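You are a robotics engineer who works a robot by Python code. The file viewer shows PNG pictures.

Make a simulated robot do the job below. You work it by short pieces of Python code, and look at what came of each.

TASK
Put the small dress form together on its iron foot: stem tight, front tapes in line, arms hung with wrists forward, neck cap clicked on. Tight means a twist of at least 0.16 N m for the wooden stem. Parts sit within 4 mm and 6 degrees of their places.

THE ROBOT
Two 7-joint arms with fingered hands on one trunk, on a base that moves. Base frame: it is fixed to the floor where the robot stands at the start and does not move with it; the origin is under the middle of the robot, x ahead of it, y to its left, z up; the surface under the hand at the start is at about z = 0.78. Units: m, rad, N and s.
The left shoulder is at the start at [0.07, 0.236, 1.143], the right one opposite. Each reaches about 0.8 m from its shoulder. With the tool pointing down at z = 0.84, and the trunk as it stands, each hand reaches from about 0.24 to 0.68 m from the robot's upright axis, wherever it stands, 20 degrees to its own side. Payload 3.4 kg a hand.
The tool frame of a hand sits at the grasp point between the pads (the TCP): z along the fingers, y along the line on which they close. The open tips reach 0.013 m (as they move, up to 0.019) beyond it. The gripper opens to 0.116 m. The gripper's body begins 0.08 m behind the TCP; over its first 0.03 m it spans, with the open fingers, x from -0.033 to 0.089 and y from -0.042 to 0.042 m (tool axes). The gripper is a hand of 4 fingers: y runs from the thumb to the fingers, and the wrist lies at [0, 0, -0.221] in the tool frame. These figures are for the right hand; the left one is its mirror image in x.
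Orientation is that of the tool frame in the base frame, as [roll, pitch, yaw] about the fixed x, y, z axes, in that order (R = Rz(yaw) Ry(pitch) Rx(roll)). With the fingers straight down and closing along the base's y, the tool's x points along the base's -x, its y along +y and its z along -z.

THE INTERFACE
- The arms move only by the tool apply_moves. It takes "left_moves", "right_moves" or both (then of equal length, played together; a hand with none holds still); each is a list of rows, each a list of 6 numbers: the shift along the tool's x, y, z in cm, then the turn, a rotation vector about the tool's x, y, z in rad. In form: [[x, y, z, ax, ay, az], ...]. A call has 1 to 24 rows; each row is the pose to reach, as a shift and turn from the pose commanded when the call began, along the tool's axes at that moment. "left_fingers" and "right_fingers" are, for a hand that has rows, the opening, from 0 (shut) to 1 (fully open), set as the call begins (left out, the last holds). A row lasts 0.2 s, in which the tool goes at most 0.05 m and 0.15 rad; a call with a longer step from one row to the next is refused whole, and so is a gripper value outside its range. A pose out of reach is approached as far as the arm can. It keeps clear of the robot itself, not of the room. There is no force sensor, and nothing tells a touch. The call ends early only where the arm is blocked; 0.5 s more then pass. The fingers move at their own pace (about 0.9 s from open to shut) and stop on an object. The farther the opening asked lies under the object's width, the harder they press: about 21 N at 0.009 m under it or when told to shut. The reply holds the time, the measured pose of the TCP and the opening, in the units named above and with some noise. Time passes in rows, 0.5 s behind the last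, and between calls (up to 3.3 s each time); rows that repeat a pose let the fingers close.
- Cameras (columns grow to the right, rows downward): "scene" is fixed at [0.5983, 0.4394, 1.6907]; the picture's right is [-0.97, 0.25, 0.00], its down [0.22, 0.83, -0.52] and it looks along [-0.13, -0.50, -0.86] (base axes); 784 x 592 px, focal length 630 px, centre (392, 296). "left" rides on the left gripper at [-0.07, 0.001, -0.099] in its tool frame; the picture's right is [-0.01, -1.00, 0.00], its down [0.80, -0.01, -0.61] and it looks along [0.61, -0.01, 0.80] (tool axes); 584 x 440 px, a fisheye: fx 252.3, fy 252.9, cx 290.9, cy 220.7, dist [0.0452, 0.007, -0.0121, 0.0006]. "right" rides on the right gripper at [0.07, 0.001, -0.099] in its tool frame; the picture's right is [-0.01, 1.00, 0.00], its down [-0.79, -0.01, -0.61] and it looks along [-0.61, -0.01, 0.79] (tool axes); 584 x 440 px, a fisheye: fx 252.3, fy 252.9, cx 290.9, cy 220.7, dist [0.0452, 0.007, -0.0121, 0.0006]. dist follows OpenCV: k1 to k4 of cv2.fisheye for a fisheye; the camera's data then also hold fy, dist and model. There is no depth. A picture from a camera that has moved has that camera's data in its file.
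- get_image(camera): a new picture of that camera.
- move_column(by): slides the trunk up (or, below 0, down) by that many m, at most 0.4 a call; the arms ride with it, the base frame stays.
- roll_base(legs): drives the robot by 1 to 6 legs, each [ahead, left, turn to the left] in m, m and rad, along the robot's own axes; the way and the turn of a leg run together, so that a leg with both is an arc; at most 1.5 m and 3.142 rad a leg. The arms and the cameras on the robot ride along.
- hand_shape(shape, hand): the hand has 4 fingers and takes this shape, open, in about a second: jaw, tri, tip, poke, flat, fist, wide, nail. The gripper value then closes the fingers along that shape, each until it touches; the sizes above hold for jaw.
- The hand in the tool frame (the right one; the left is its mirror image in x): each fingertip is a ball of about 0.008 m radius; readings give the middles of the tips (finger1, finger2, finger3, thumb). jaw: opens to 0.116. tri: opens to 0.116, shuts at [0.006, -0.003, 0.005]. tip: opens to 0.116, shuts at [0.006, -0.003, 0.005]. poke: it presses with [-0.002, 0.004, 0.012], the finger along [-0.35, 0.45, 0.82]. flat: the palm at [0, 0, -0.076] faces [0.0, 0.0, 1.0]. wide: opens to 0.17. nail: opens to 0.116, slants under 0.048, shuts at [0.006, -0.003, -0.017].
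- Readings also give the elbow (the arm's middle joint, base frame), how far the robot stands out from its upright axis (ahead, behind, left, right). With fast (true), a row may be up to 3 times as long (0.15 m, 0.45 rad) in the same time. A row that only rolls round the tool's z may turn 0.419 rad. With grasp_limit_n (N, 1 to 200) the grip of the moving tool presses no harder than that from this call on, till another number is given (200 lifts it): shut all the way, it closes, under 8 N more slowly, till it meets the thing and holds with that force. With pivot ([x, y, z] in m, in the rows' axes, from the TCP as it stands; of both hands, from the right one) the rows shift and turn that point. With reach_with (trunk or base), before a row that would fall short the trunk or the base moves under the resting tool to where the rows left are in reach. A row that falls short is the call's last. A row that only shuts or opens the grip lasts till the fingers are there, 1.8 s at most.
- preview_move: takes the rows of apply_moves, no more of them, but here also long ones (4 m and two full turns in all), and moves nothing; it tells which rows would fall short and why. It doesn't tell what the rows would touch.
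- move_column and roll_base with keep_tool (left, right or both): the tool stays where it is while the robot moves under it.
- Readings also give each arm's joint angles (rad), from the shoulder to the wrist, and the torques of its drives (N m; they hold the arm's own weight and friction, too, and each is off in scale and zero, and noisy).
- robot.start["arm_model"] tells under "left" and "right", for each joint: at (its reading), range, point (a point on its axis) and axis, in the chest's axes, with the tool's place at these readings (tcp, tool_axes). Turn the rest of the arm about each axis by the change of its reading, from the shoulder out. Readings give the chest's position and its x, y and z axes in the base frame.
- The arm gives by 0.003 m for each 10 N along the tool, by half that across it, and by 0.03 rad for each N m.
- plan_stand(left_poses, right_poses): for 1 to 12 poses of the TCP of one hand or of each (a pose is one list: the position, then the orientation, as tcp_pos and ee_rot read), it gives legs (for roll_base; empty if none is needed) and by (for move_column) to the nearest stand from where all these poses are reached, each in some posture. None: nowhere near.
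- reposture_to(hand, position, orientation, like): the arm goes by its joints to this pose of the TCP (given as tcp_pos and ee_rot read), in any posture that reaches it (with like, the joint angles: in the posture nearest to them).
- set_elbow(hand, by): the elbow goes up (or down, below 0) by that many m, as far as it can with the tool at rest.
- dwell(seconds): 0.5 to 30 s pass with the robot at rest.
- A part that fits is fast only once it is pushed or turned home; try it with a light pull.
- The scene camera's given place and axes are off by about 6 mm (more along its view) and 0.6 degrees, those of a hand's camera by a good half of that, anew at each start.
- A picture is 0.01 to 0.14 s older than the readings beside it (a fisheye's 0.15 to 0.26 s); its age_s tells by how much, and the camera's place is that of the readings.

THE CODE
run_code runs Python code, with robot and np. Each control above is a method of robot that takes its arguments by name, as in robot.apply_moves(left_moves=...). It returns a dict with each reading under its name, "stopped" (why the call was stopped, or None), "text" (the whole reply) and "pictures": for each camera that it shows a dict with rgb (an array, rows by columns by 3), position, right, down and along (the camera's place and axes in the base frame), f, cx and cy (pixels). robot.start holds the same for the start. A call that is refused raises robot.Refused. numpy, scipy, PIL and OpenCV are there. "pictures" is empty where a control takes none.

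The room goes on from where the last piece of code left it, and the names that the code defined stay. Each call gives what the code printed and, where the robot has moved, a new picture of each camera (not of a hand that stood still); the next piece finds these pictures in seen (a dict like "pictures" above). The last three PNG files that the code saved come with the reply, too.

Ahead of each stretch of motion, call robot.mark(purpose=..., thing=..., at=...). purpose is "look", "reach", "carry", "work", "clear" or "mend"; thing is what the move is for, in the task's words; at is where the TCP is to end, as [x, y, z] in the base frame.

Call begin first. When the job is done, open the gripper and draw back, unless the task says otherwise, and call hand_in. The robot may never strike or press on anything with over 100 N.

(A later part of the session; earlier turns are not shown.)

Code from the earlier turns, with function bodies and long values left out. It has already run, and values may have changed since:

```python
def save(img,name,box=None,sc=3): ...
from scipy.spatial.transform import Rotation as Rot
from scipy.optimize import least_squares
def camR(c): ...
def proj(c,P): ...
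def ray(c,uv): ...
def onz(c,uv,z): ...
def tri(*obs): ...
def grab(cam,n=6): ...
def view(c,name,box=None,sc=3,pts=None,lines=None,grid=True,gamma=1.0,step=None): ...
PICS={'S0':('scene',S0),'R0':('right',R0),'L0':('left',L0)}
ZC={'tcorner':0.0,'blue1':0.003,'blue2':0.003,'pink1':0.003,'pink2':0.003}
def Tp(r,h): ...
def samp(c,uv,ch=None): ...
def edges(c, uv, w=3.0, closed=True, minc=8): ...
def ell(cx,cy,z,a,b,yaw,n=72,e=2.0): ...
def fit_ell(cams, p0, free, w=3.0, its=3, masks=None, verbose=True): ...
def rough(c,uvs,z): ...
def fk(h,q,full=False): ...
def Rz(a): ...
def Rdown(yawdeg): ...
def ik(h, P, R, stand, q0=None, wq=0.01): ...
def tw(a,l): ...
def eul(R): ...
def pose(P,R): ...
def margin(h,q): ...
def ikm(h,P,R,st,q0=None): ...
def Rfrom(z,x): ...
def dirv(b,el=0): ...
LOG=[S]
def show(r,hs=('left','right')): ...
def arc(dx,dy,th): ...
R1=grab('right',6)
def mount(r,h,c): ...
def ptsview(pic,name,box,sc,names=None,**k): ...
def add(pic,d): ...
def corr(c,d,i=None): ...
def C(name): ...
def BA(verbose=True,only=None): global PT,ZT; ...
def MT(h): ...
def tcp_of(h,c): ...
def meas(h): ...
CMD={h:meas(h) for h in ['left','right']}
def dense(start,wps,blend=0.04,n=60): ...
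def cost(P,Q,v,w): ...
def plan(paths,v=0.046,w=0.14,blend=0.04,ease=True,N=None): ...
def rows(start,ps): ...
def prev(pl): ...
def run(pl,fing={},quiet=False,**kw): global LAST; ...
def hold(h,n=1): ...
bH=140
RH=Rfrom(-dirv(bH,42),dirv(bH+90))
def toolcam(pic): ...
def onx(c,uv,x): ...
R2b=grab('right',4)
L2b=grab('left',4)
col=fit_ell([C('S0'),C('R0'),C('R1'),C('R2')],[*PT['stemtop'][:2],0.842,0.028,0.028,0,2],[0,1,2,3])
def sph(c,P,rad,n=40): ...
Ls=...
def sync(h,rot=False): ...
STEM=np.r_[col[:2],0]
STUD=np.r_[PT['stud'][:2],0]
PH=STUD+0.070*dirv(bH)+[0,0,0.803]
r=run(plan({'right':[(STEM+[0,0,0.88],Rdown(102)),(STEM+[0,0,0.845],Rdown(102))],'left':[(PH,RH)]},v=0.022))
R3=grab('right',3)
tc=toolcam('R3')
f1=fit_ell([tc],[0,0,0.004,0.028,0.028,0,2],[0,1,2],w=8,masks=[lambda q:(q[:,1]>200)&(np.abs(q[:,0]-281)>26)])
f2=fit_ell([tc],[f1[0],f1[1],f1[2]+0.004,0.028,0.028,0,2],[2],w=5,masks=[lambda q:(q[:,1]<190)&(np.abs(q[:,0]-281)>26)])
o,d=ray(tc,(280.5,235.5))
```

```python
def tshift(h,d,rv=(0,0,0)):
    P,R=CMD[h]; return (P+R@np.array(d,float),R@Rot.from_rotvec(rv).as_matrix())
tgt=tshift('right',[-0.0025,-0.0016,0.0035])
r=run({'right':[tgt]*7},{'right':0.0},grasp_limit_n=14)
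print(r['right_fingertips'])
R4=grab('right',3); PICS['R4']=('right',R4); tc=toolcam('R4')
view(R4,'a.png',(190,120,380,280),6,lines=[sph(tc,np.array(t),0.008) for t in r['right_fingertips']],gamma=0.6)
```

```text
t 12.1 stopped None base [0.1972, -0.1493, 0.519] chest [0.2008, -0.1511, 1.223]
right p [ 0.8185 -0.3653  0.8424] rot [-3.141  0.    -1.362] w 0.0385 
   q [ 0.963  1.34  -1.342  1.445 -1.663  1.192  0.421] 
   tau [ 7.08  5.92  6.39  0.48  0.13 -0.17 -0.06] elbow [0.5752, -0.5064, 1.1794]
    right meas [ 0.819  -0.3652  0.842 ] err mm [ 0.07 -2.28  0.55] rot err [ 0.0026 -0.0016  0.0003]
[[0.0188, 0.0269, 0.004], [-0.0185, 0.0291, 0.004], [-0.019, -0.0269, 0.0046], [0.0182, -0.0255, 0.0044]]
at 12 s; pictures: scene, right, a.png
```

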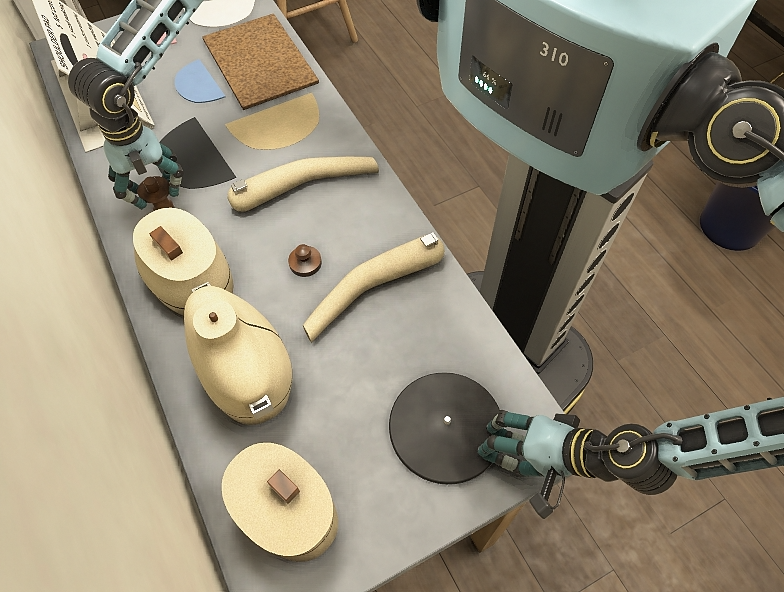

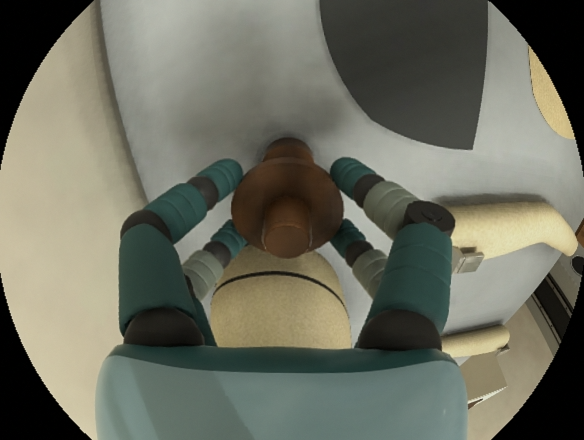

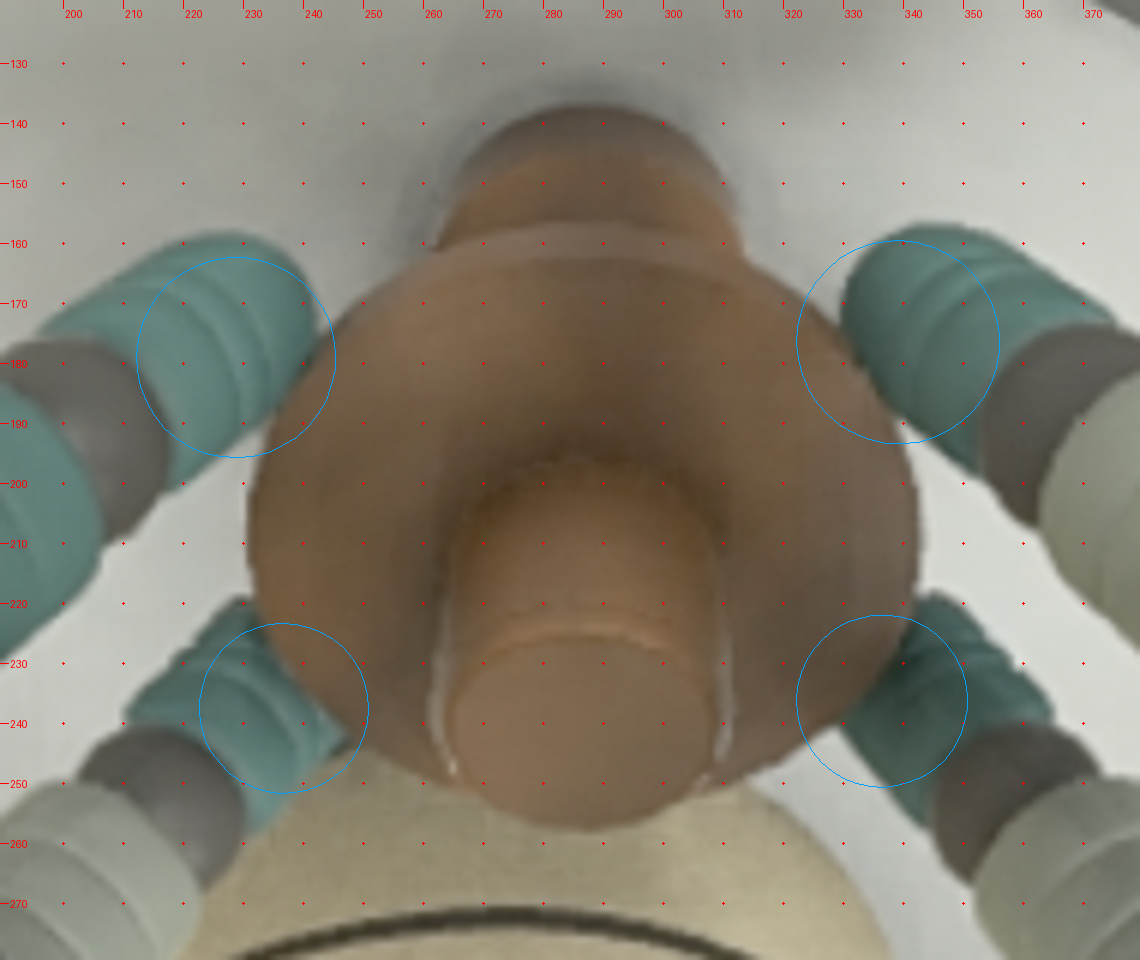

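```python
P0_=CMD['right'][0]
pl=plan({'right':[(P0_+[0,0,0.05],Rdown(104)),(np.array([0.78,-0.36,0.95]),Rdown(140)),(np.array([0.61,-0.24,0.96]),Rdown(230)),(STUD+[0.01,-0.04,0.95],Rdown(355)),(STUD+[0,0,0.892],Rdown(368))]},v=0.05,w=0.25)
rp=prev(pl)
if 'every row is in reach' in rp['text']:
    robot.mark(purpose='carry',thing='wooden stem',at=[0.4485,0.158,0.875])
    r=run(pl,fast=True); print(r['right_fingertips'])
```

```text
22 rows; right hand would fall short: row 15, 16, 17, 18, 19, 20, 21, 22 (row 15: joint 6, 7 at its end (1 is at the shoulder); short by 0.013 m and 1.623 rad; another posture of the arm reaches the last pose; with reach_with the robot looks for a place from which the rows are in reach)
right fingertips at the last pose, as now bent (base frame): [[0.428, 0.18, 0.889], [0.465, 0.188, 0.889], [0.473, 0.132, 0.889], [0.435, 0.129, 0.888]]
at 12 s; pictures: scene
```

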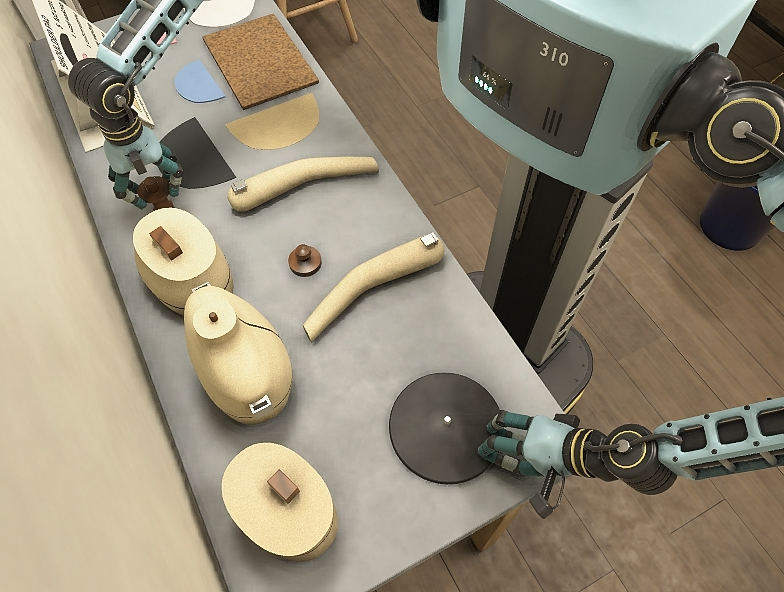

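```python
def rows(start,ps):
    P0,R0_=start; out=[]; last=np.zeros(3)
    for P,R in ps:
        v=Rot.from_matrix(R0_.T@R).as_rotvec(); a=np.linalg.norm(v)
        if a>1e-6:
            v=min([v*(1+2*np.pi*k/a) for k in (-1,0,1)],key=lambda u:np.linalg.norm(u-last))
        last=v; out.append([float(x) for x in np.r_[R0_.T@(P-P0)*100,v]])
    return out
rp=prev(pl)
if 'every row is in reach' in rp['text']:
    robot.mark(purpose='carry',thing='wooden stem',at=[0.4485,0.158,0.875])
    r=run(pl,fast=True); print(r['right_fingertips'])
```

```text
22 rows; every row is in reach
right fingertips at the last pose, as now bent (base frame): [[0.428, 0.18, 0.889], [0.465, 0.188, 0.889], [0.473, 0.132, 0.889], [0.435, 0.129, 0.888]]
t 18.1 stopped None base [0.1972, -0.1493, 0.519] chest [0.1987, -0.1471, 1.2225]
right p [0.4508 0.153  0.8922] rot [ 3.139  0.006 -3.004] w 0.0265 
   q [ 1.279 -0.168 -1.625  1.33  -1.857  1.499 -2.81 ] 
   tau [10.2  -1.98  6.43  1.83  0.1  -0.22 -0.06] elbow [0.5617, -0.1308, 1.1432]
    right meas [0.4502 0.1544 0.8916] err mm [ 1.77 -3.3  -0.43] rot err [ 0.0008 -0.0067 -0.0032]
[[0.0195, 0.015, 0.0018], [-0.0187, 0.0172, 0.002], [-0.0179, -0.017, 0.0027], [0.0189, -0.017, 0.0026]]
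at 18 s; pictures: scene, right
```

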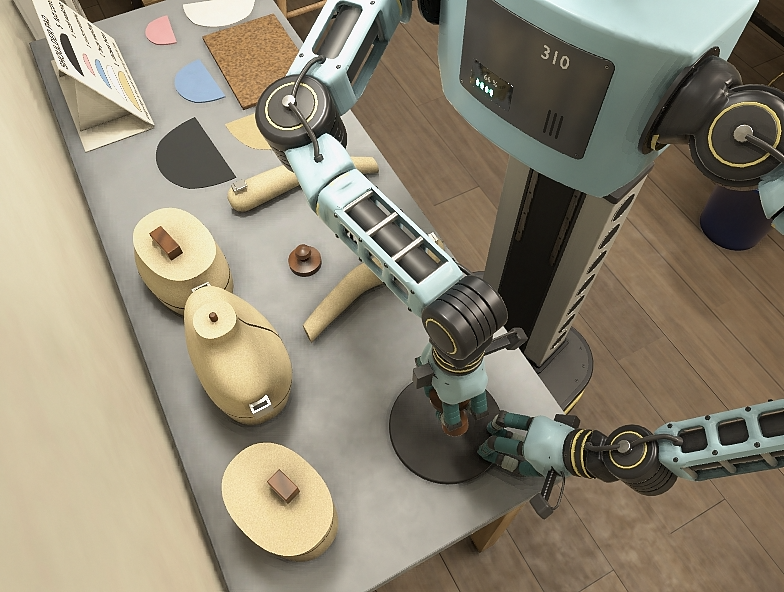

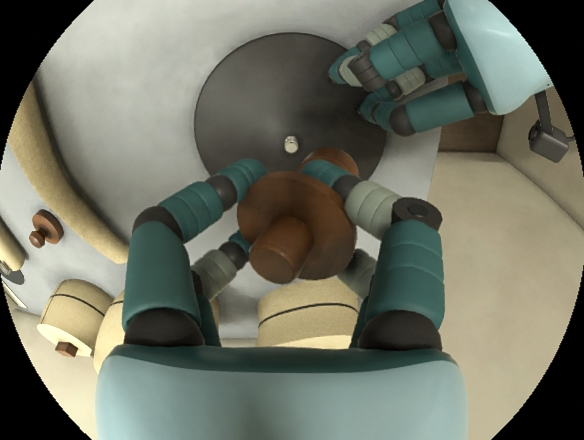

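```python
R5=grab('right',4);L5=grab('left',4);S5=grab('scene',4)
PICS.update({'S5':('scene',S5),'R5':('right',R5),'L5':('left',L5)})
view(R5,'a.png',(200,120,400,310),6,gamma=0.6)
view(L5,'b.png',(300,60,584,330),4,gamma=0.7)
view(S5,'c.png',(400,360,510,470),9,gamma=0.6)
```

```text
at 18 s; pictures: a.png, b.png, c.png
```

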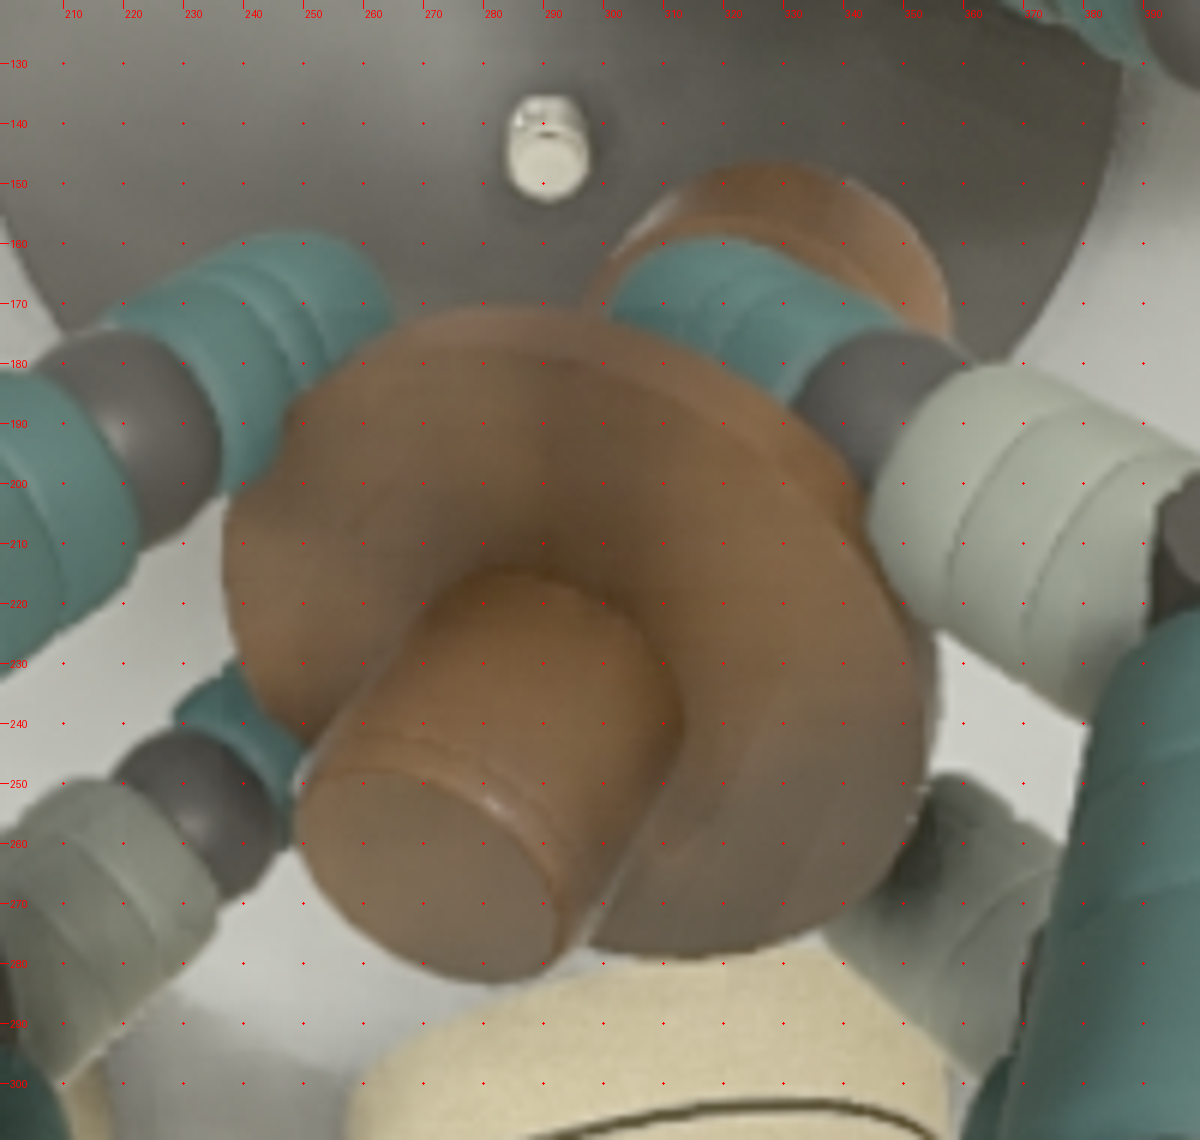

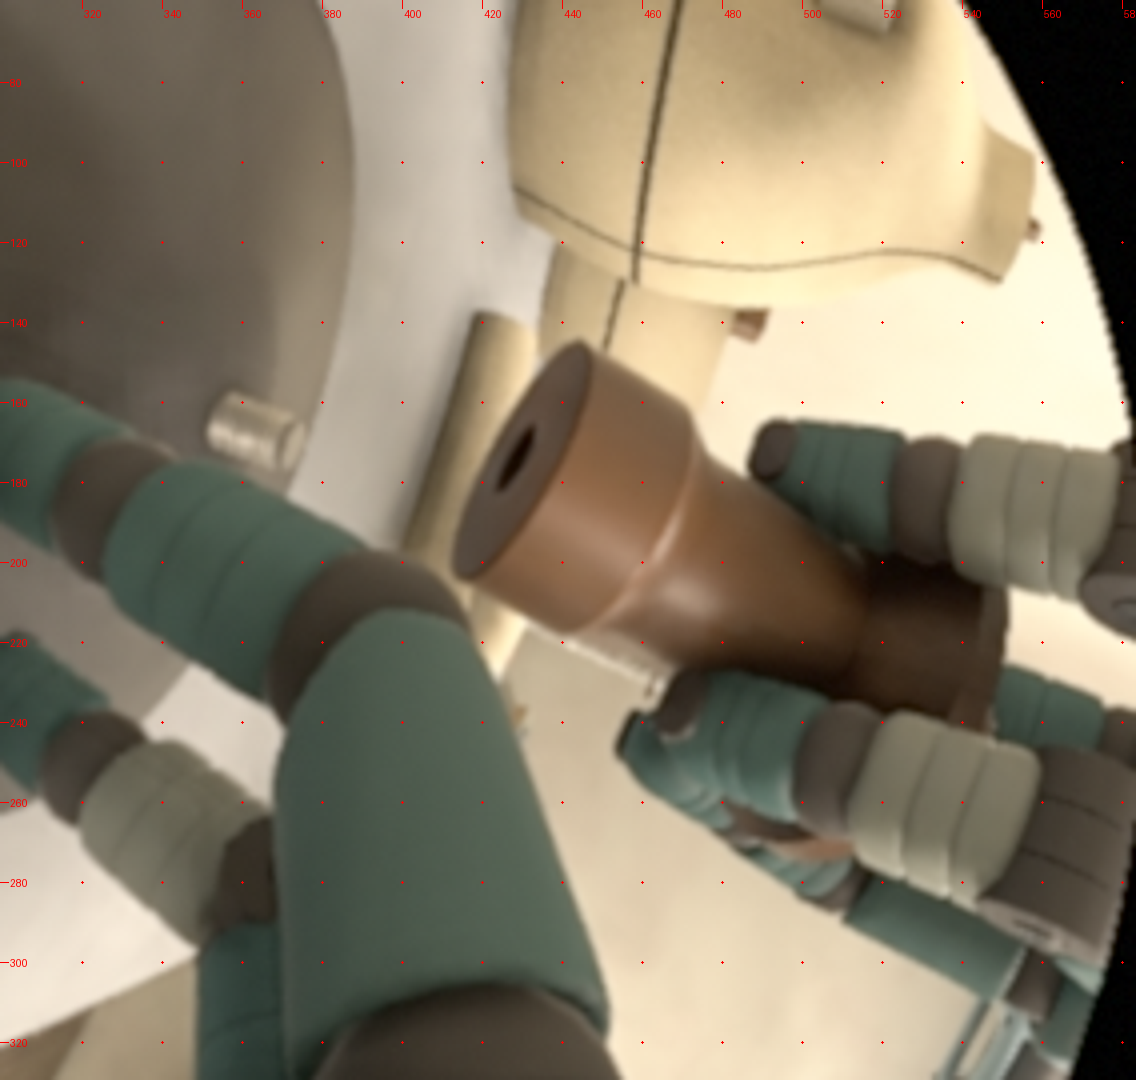

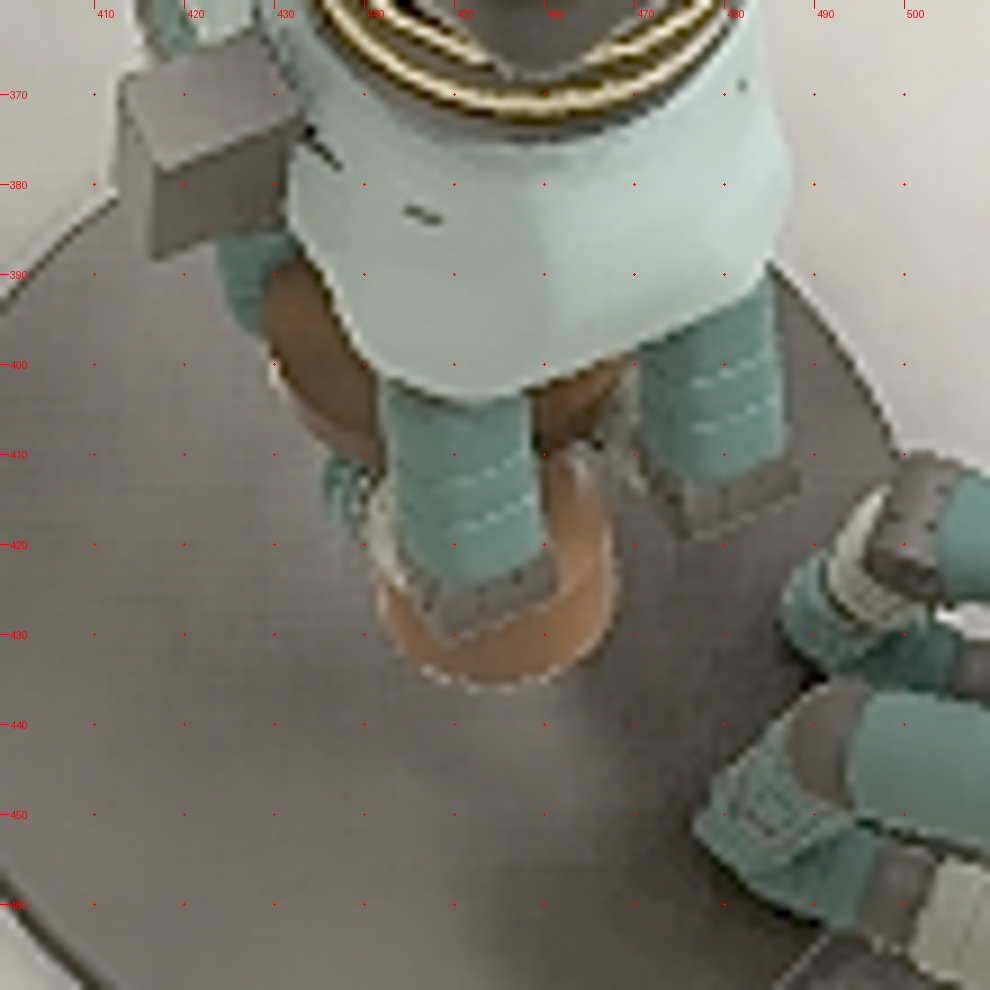

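```python
def circ(B,ax,h,rad,n=360):
    ax=ax/np.linalg.norm(ax); a=np.cross(ax,[1,0,0.01]);a/=np.linalg.norm(a);b=np.cross(ax,a); t=np.linspace(0,2*np.pi,n,endpoint=False)
    return B+ax*h+rad*(np.cos(t)[:,None]*a+np.sin(t)[:,None]*b)
def cdist(c,P,q):
    uv=proj(c,P); n=len(uv); q=np.array(q,float); i=np.linalg.norm(q[:,None]-uv[None],axis=2).argmin(1)
    t=uv[(i+1)%n]-uv[i-1]; t/=np.linalg.norm(t,axis=1)[:,None]; return (q-uv[i])[:,0]*t[:,1]-(q-uv[i])[:,1]*t[:,0]
print('stud pred',proj(C('R5'),PT['stud']),proj(C('L5'),PT['stud']))
D_=[('R5',0.083,0,[(249.3,259),(252,250.5),(262,247.5),(275,251),(286,259),(292,270),(291,279),(282,283.3),(270,281),(257,272)]),
('R5',0.0635,1,[(236.5,214),(239.5,230),(249,243),(314,279.3),(330,277),(343,270),(351.5,259),(281,178.3),(265,180.5),(310,184.5),(330,198),(345,215)]),
('R5',0.0,2,[(328,146),(315,149),(340,149)]),
('L5',0.0,2,[(444.5,144.5),(416,204.5),(412.7,196),(418,177),(431,156),(447,152),(440,174),(428,194)])]
def f(x):
    ax=np.array([x[3],x[4],1]); rad=[x[5],0.028,x[6]]
    return np.concatenate([cdist(C(p),circ(x[:3],ax,h,rad[k]),q) for p,h,k,q in D_]+[proj(C('L5'),x[:3])[0]-(428.7,174)])
s_=least_squares(f,[0.455,0.18,0.845,0,-0.4,0.009,0.017],loss='soft_l1',x_scale=[.001]*3+[.02]*2+[.001]*2); x=s_.x
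print(x,np.abs(s_.fun).mean()); B=x[:3]; ax=np.array([x[3],x[4],1]); ax/=np.linalg.norm(ax)
p,R=tcp_of('right',R5); Bt=R.T@(B-p); At=R.T@ax; print('in tool',Bt,At,np.degrees(np.arccos(-At[2])))
for pic,nm,box,sc in [('R5','a.png',(200,120,400,310),5),('L5','b.png',(380,120,584,300),5)]:
    view(PICS[pic][1],nm,box,sc,gamma=0.7,lines=[proj(C(pic),circ(B,ax,h,rd)) for h,rd in [(0,x[6]),(0,0.0045),(0.0635,0.028),(0.0575,0.028),(0.083,x[5])]])
```

```text
stud pred [[289.9383 150.5484]] [[372.1755 170.722 ]]
[ 0.4458  0.1835  0.8514  0.0394 -0.4403  0.0093  0.0189] 0.6749508292638505
in tool [0.0007 0.0294 0.0402] [ 0.0129 -0.4041 -0.9146] 23.84483289116357
at 18 s; pictures: a.png, b.png
```

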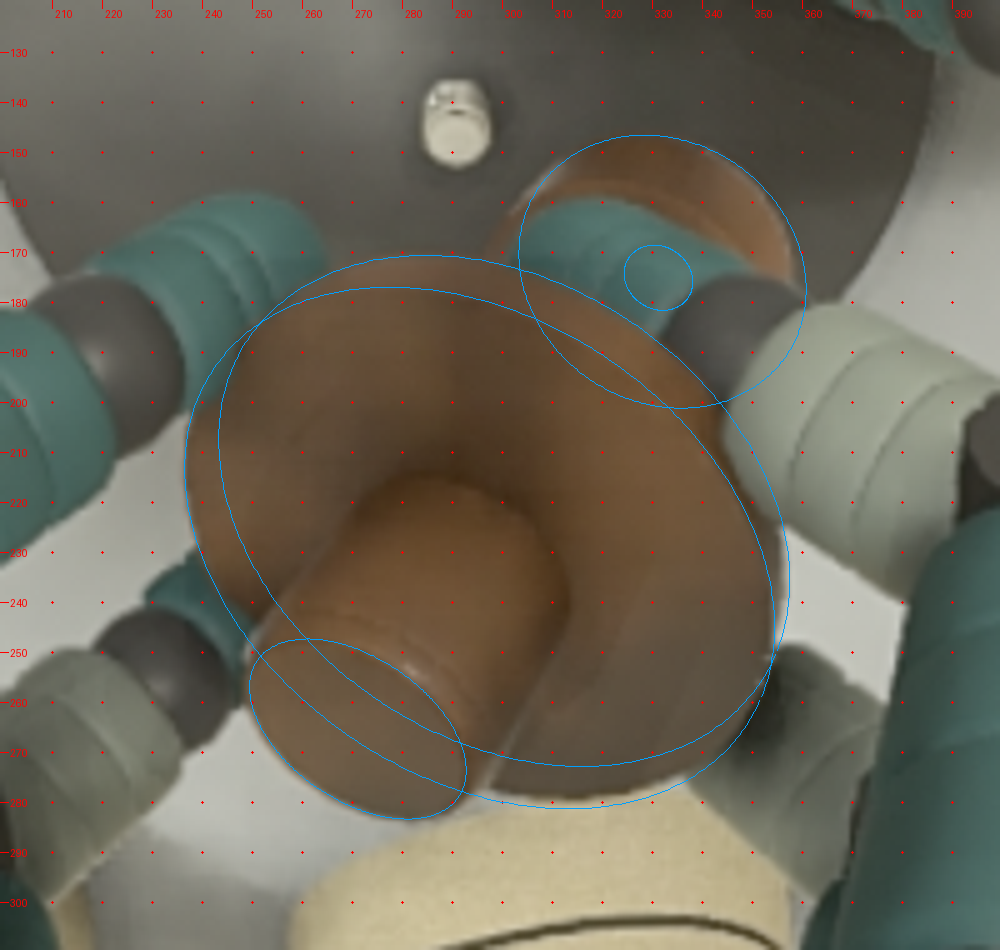

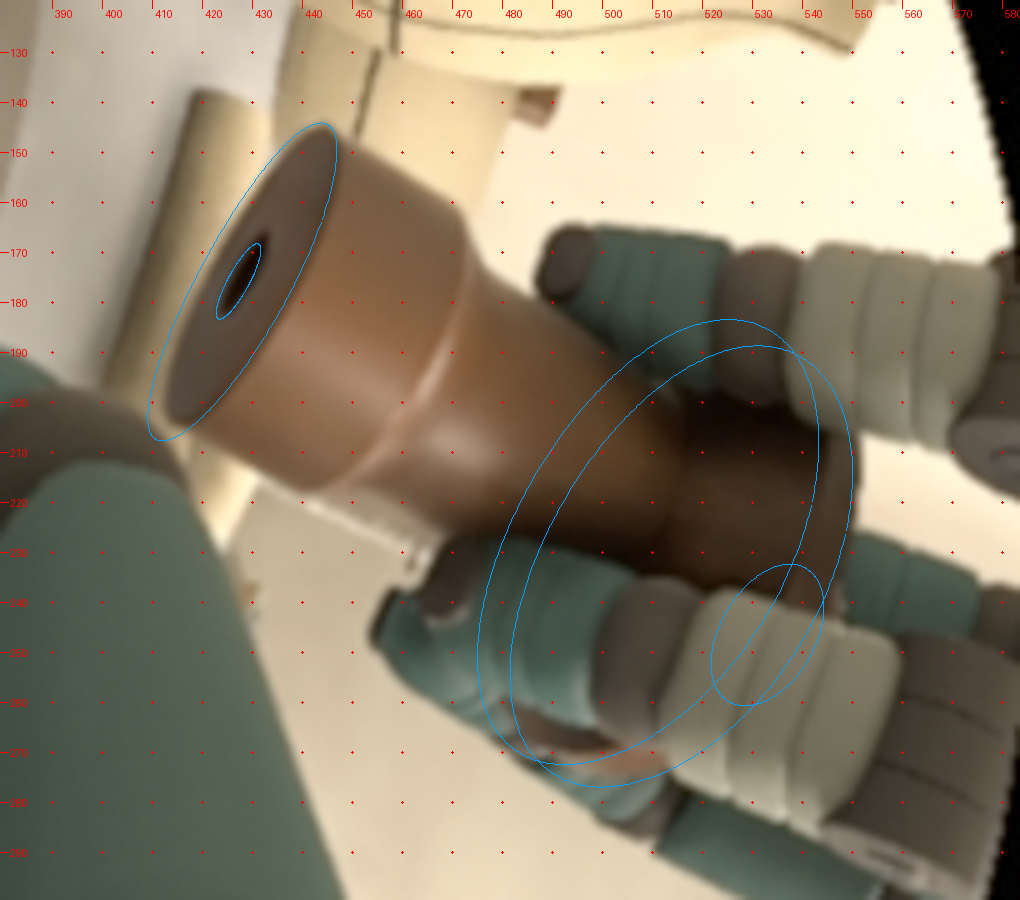

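```python
def align(a,b):
    a=a/np.linalg.norm(a); v=np.cross(a,b); return Rot.from_rotvec(v/np.linalg.norm(v)*np.arccos(np.clip(a@b,-1,1))).as_matrix()
Rb=Rdown(350); Rset=align(Rb@At,np.array([0,0,1.]))@Rb
SP=np.array([0.49,0.02,0.7795]); Pset=SP-Rset@Bt
pl=plan({'right':[(Pset+[0,0.03,0.06],Rset),(Pset+[0,0,0.004],Rset)]},v=0.03,w=0.1)
rp=prev(pl)
if 'every row is in reach' in rp['text']:
    robot.mark(purpose='mend',thing='wooden stem',at=[float(v) for v in Pset])
    r=run(pl); print(r['right_fingertips'])
    R6=grab('right',3);L6=grab('left',3); PICS.update({'R6':('right',R6),'L6':('left',L6)})
    p,R=tcp_of('right',R6); B=p+R@Bt; ax=R@At; print(B,ax)
    for pic,nm,box,sc in [('R6','a.png',(200,120,400,310),5),('L6','b.png',(340,110,520,230),7)]:
        view(PICS[pic][1],nm,box,sc,gamma=0.7,lines=[proj(C(pic),circ(B,ax,h,rd)) for h,rd in [(0,0.017),(0.0635,0.028),(0.083,x[5])]])
```

```text
9 rows; every row is in reach
right fingertips at the last pose, as now bent (base frame): [[0.475, 0.024, 0.826], [0.512, 0.019, 0.824], [0.507, -0.012, 0.836], [0.469, -0.005, 0.837]]
t 20.5 stopped None base [0.1972, -0.1493, 0.519] chest [0.199, -0.1474, 1.2229]
right p [0.4913 0.0086 0.8313] rot [-2.721 -0.01   2.965] w 0.0259 
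   q [ 1.201  0.07  -1.754  1.428 -1.691  1.676 -2.597] 
   tau [10.62 -1.13  6.12  2.04  0.34  0.08 -0.04] elbow [0.591, -0.1863, 1.1205]
    right meas [0.4913 0.0082 0.831 ] err mm [ 1.78 -1.04 -1.15] rot err [-0.0043 -0.003   0.0027]
[[0.0195, 0.015, 0.0018], [-0.0189, 0.0161, 0.0028], [-0.0179, -0.017, 0.0027], [0.0189, -0.017, 0.0026]]
[0.4919 0.0188 0.7823] [-0.003   0.0043  1.    ]
at 21 s; pictures: scene, right, a.png, b.png
```

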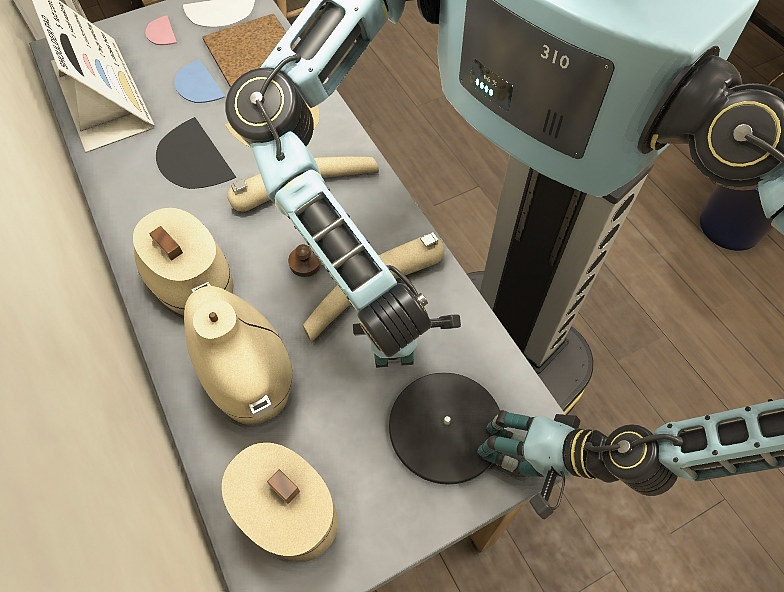

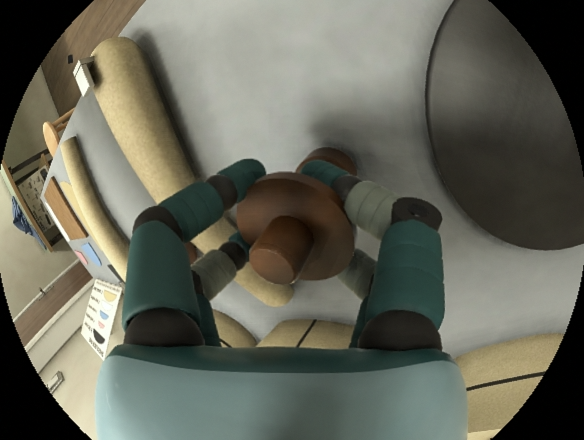

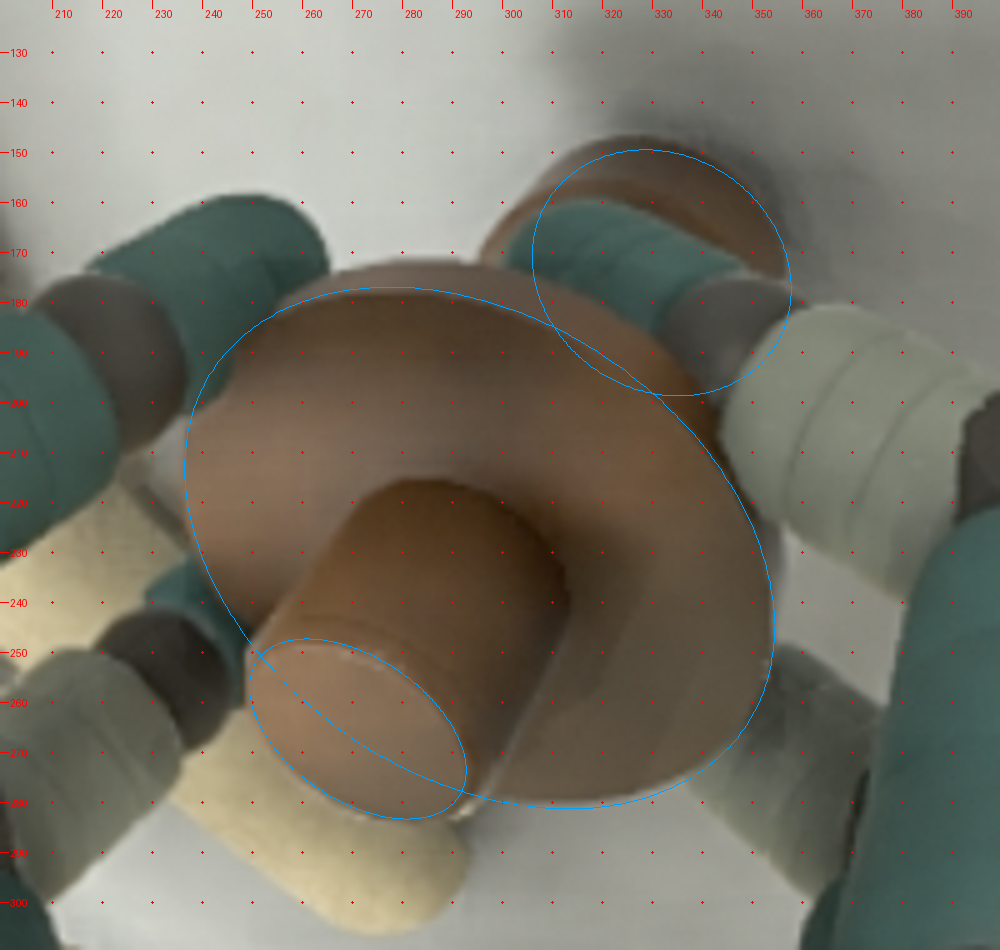

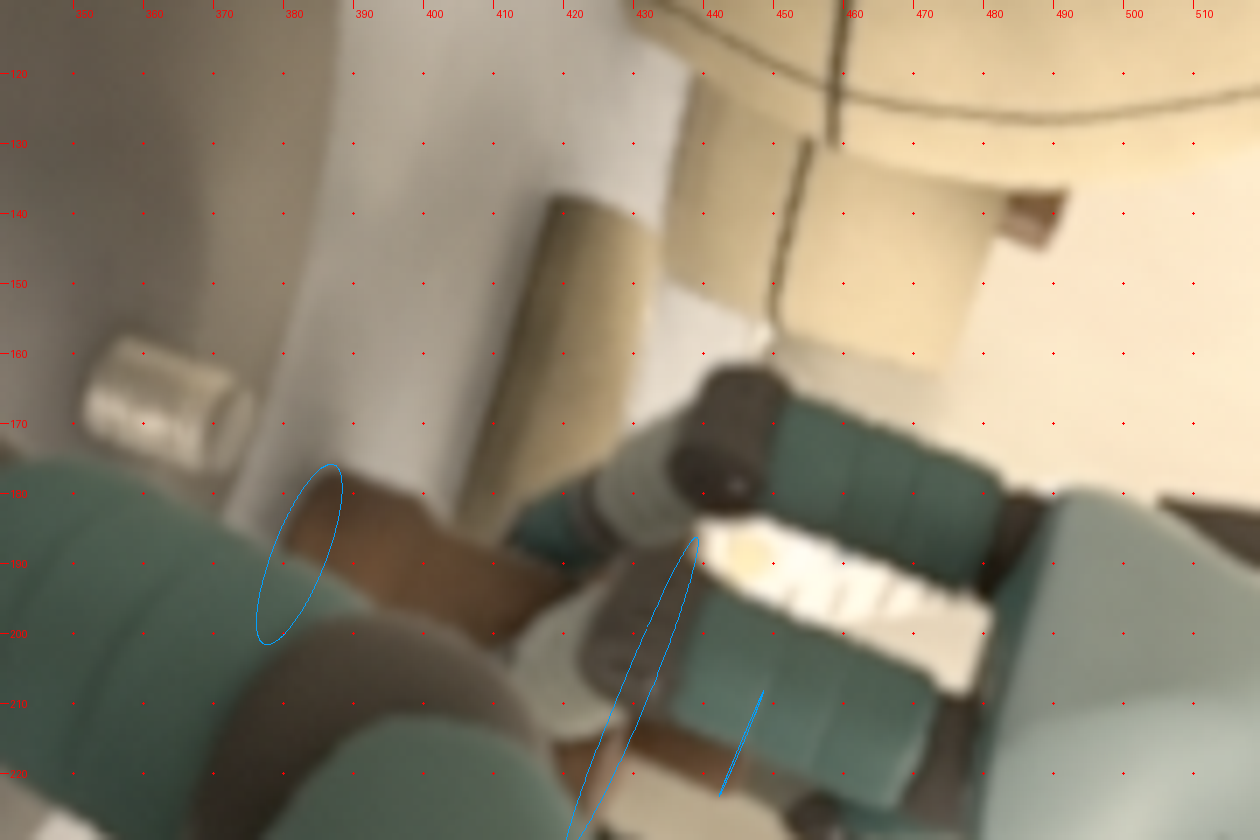

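```python
P,R=CMD['right']
r=run({'right':[(P+[0,0,-0.003],R),(P+[0,0,-0.006],R),(P+[0,0,-0.006],R)]})
r=run(hold('right',4),{'right':0.7}); print(r['right_fingertips'])
R7=grab('right',2); view(R7,'a.png',(200,120,400,310),4,gamma=0.7)
```

```text
t 21.8 stopped None base [0.1972, -0.1493, 0.519] chest [0.1999, -0.1491, 1.2228]
right p [0.49   0.0082 0.829 ] rot [-2.728 -0.008  2.965] w 0.0263 
   q [ 1.196  0.066 -1.759  1.421 -1.698  1.667 -2.597] 
   tau [ 9.27 -1.05  4.95  2.04  0.42 -0.31 -0.07] elbow [0.5937, -0.1843, 1.1158]
    right meas [0.4907 0.0074 0.8263] err mm [ 1.18 -1.84  0.19] rot err [ 0.0005 -0.0044  0.0021]
t 23.5 stopped None base [0.1972, -0.1493, 0.519] chest [0.2, -0.1488, 1.2228]
right p [0.4896 0.0085 0.8265] rot [-2.723 -0.01   2.965] w 0.0808 
   q [ 1.194  0.066 -1.759  1.417 -1.696  1.667 -2.601] 
   tau [10.32 -1.5   5.61  1.76  0.32  0.11 -0.06] elbow [0.5938, -0.1867, 1.1186]
    right meas [0.4896 0.0078 0.826 ] err mm [ 0.15 -1.43 -0.14] rot err [-0.004  -0.0016  0.0025]
[[0.0187, 0.0489, 0.0045], [-0.0191, 0.0488, 0.0031], [-0.0187, -0.0486, 0.0053], [0.0192, -0.0485, 0.0043]]
at 24 s; pictures: scene, right, a.png
```

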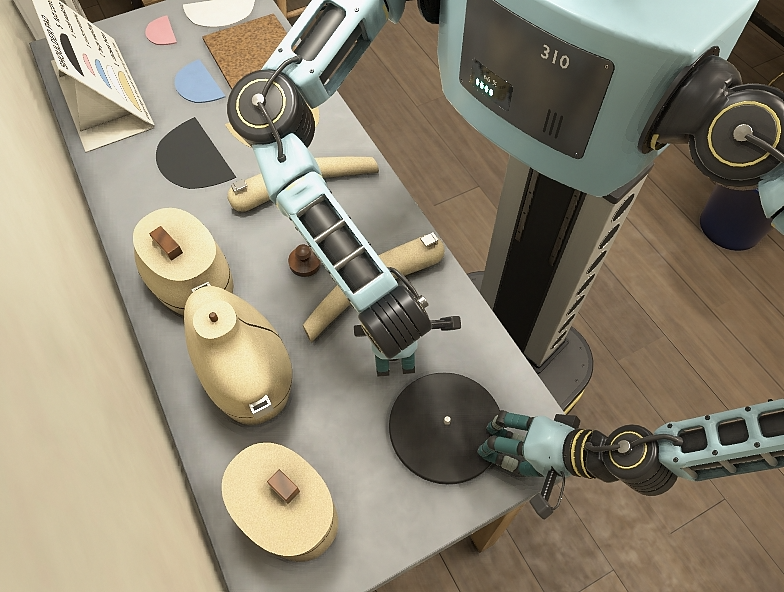

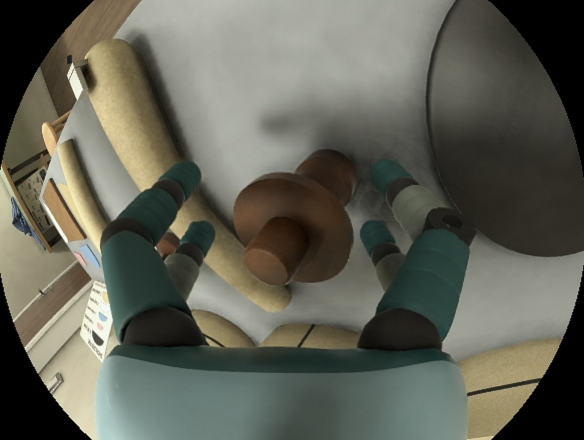

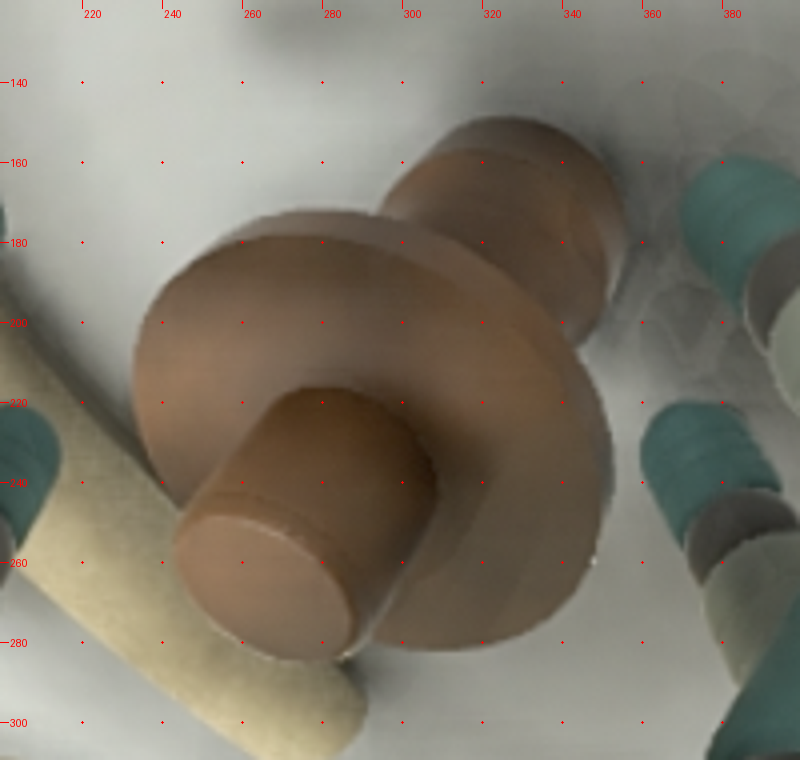

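```python
P,R=CMD['right']; SP2=np.array([0.4915,0.018,0])
robot.mark(purpose='mend',thing='wooden stem',at=[0.4915,0.018,0.858])
r=run(plan({'right':[(P-R[:,2]*0.03,R),(SP2+[0,0,0.885],Rdown(345))]},v=0.03,w=0.13))
r=robot.hand_shape(shape='tri',hand='right'); LOG.append(r); LAST=r; show(r,['right']); print(r['right_fingertips'])
```

```text
t 25.1 stopped None base [0.1972, -0.1493, 0.519] chest [0.2001, -0.1491, 1.2228]
right p [0.4933 0.0185 0.885 ] rot [-3.141  0.004  2.88 ] w 0.0808 
   q [ 1.286  0.349 -1.682  1.937 -1.901  1.478 -2.307] 
   tau [ 9.73 -0.16  6.02  1.79  0.05 -0.33 -0.03] elbow [0.6324, -0.2505, 1.1473]
    right meas [0.4934 0.0179 0.8844] err mm [ 1.9  -0.12 -0.6 ] rot err [-0.0015 -0.0026  0.0006]
t 26.0 stopped None base [0.1972, -0.1493, 0.519] chest [0.2001, -0.1489, 1.2228]
right p [0.4934 0.0185 0.8848] rot [-3.139  0.004  2.878] w 0.1146 
   q [ 1.286  0.347 -1.682  1.936 -1.899  1.48  -2.309] 
   tau [ 9.78 -0.51  6.46  1.68  0.16 -0.19 -0.02] elbow [0.633, -0.2515, 1.142]
[[0.0186, 0.0656, 0.0046], [-0.019, 0.0661, 0.004], [-0.0189, -0.0662, 0.0048], [0.0185, -0.0661, 0.0043]]
at 26 s; pictures: scene, right
```

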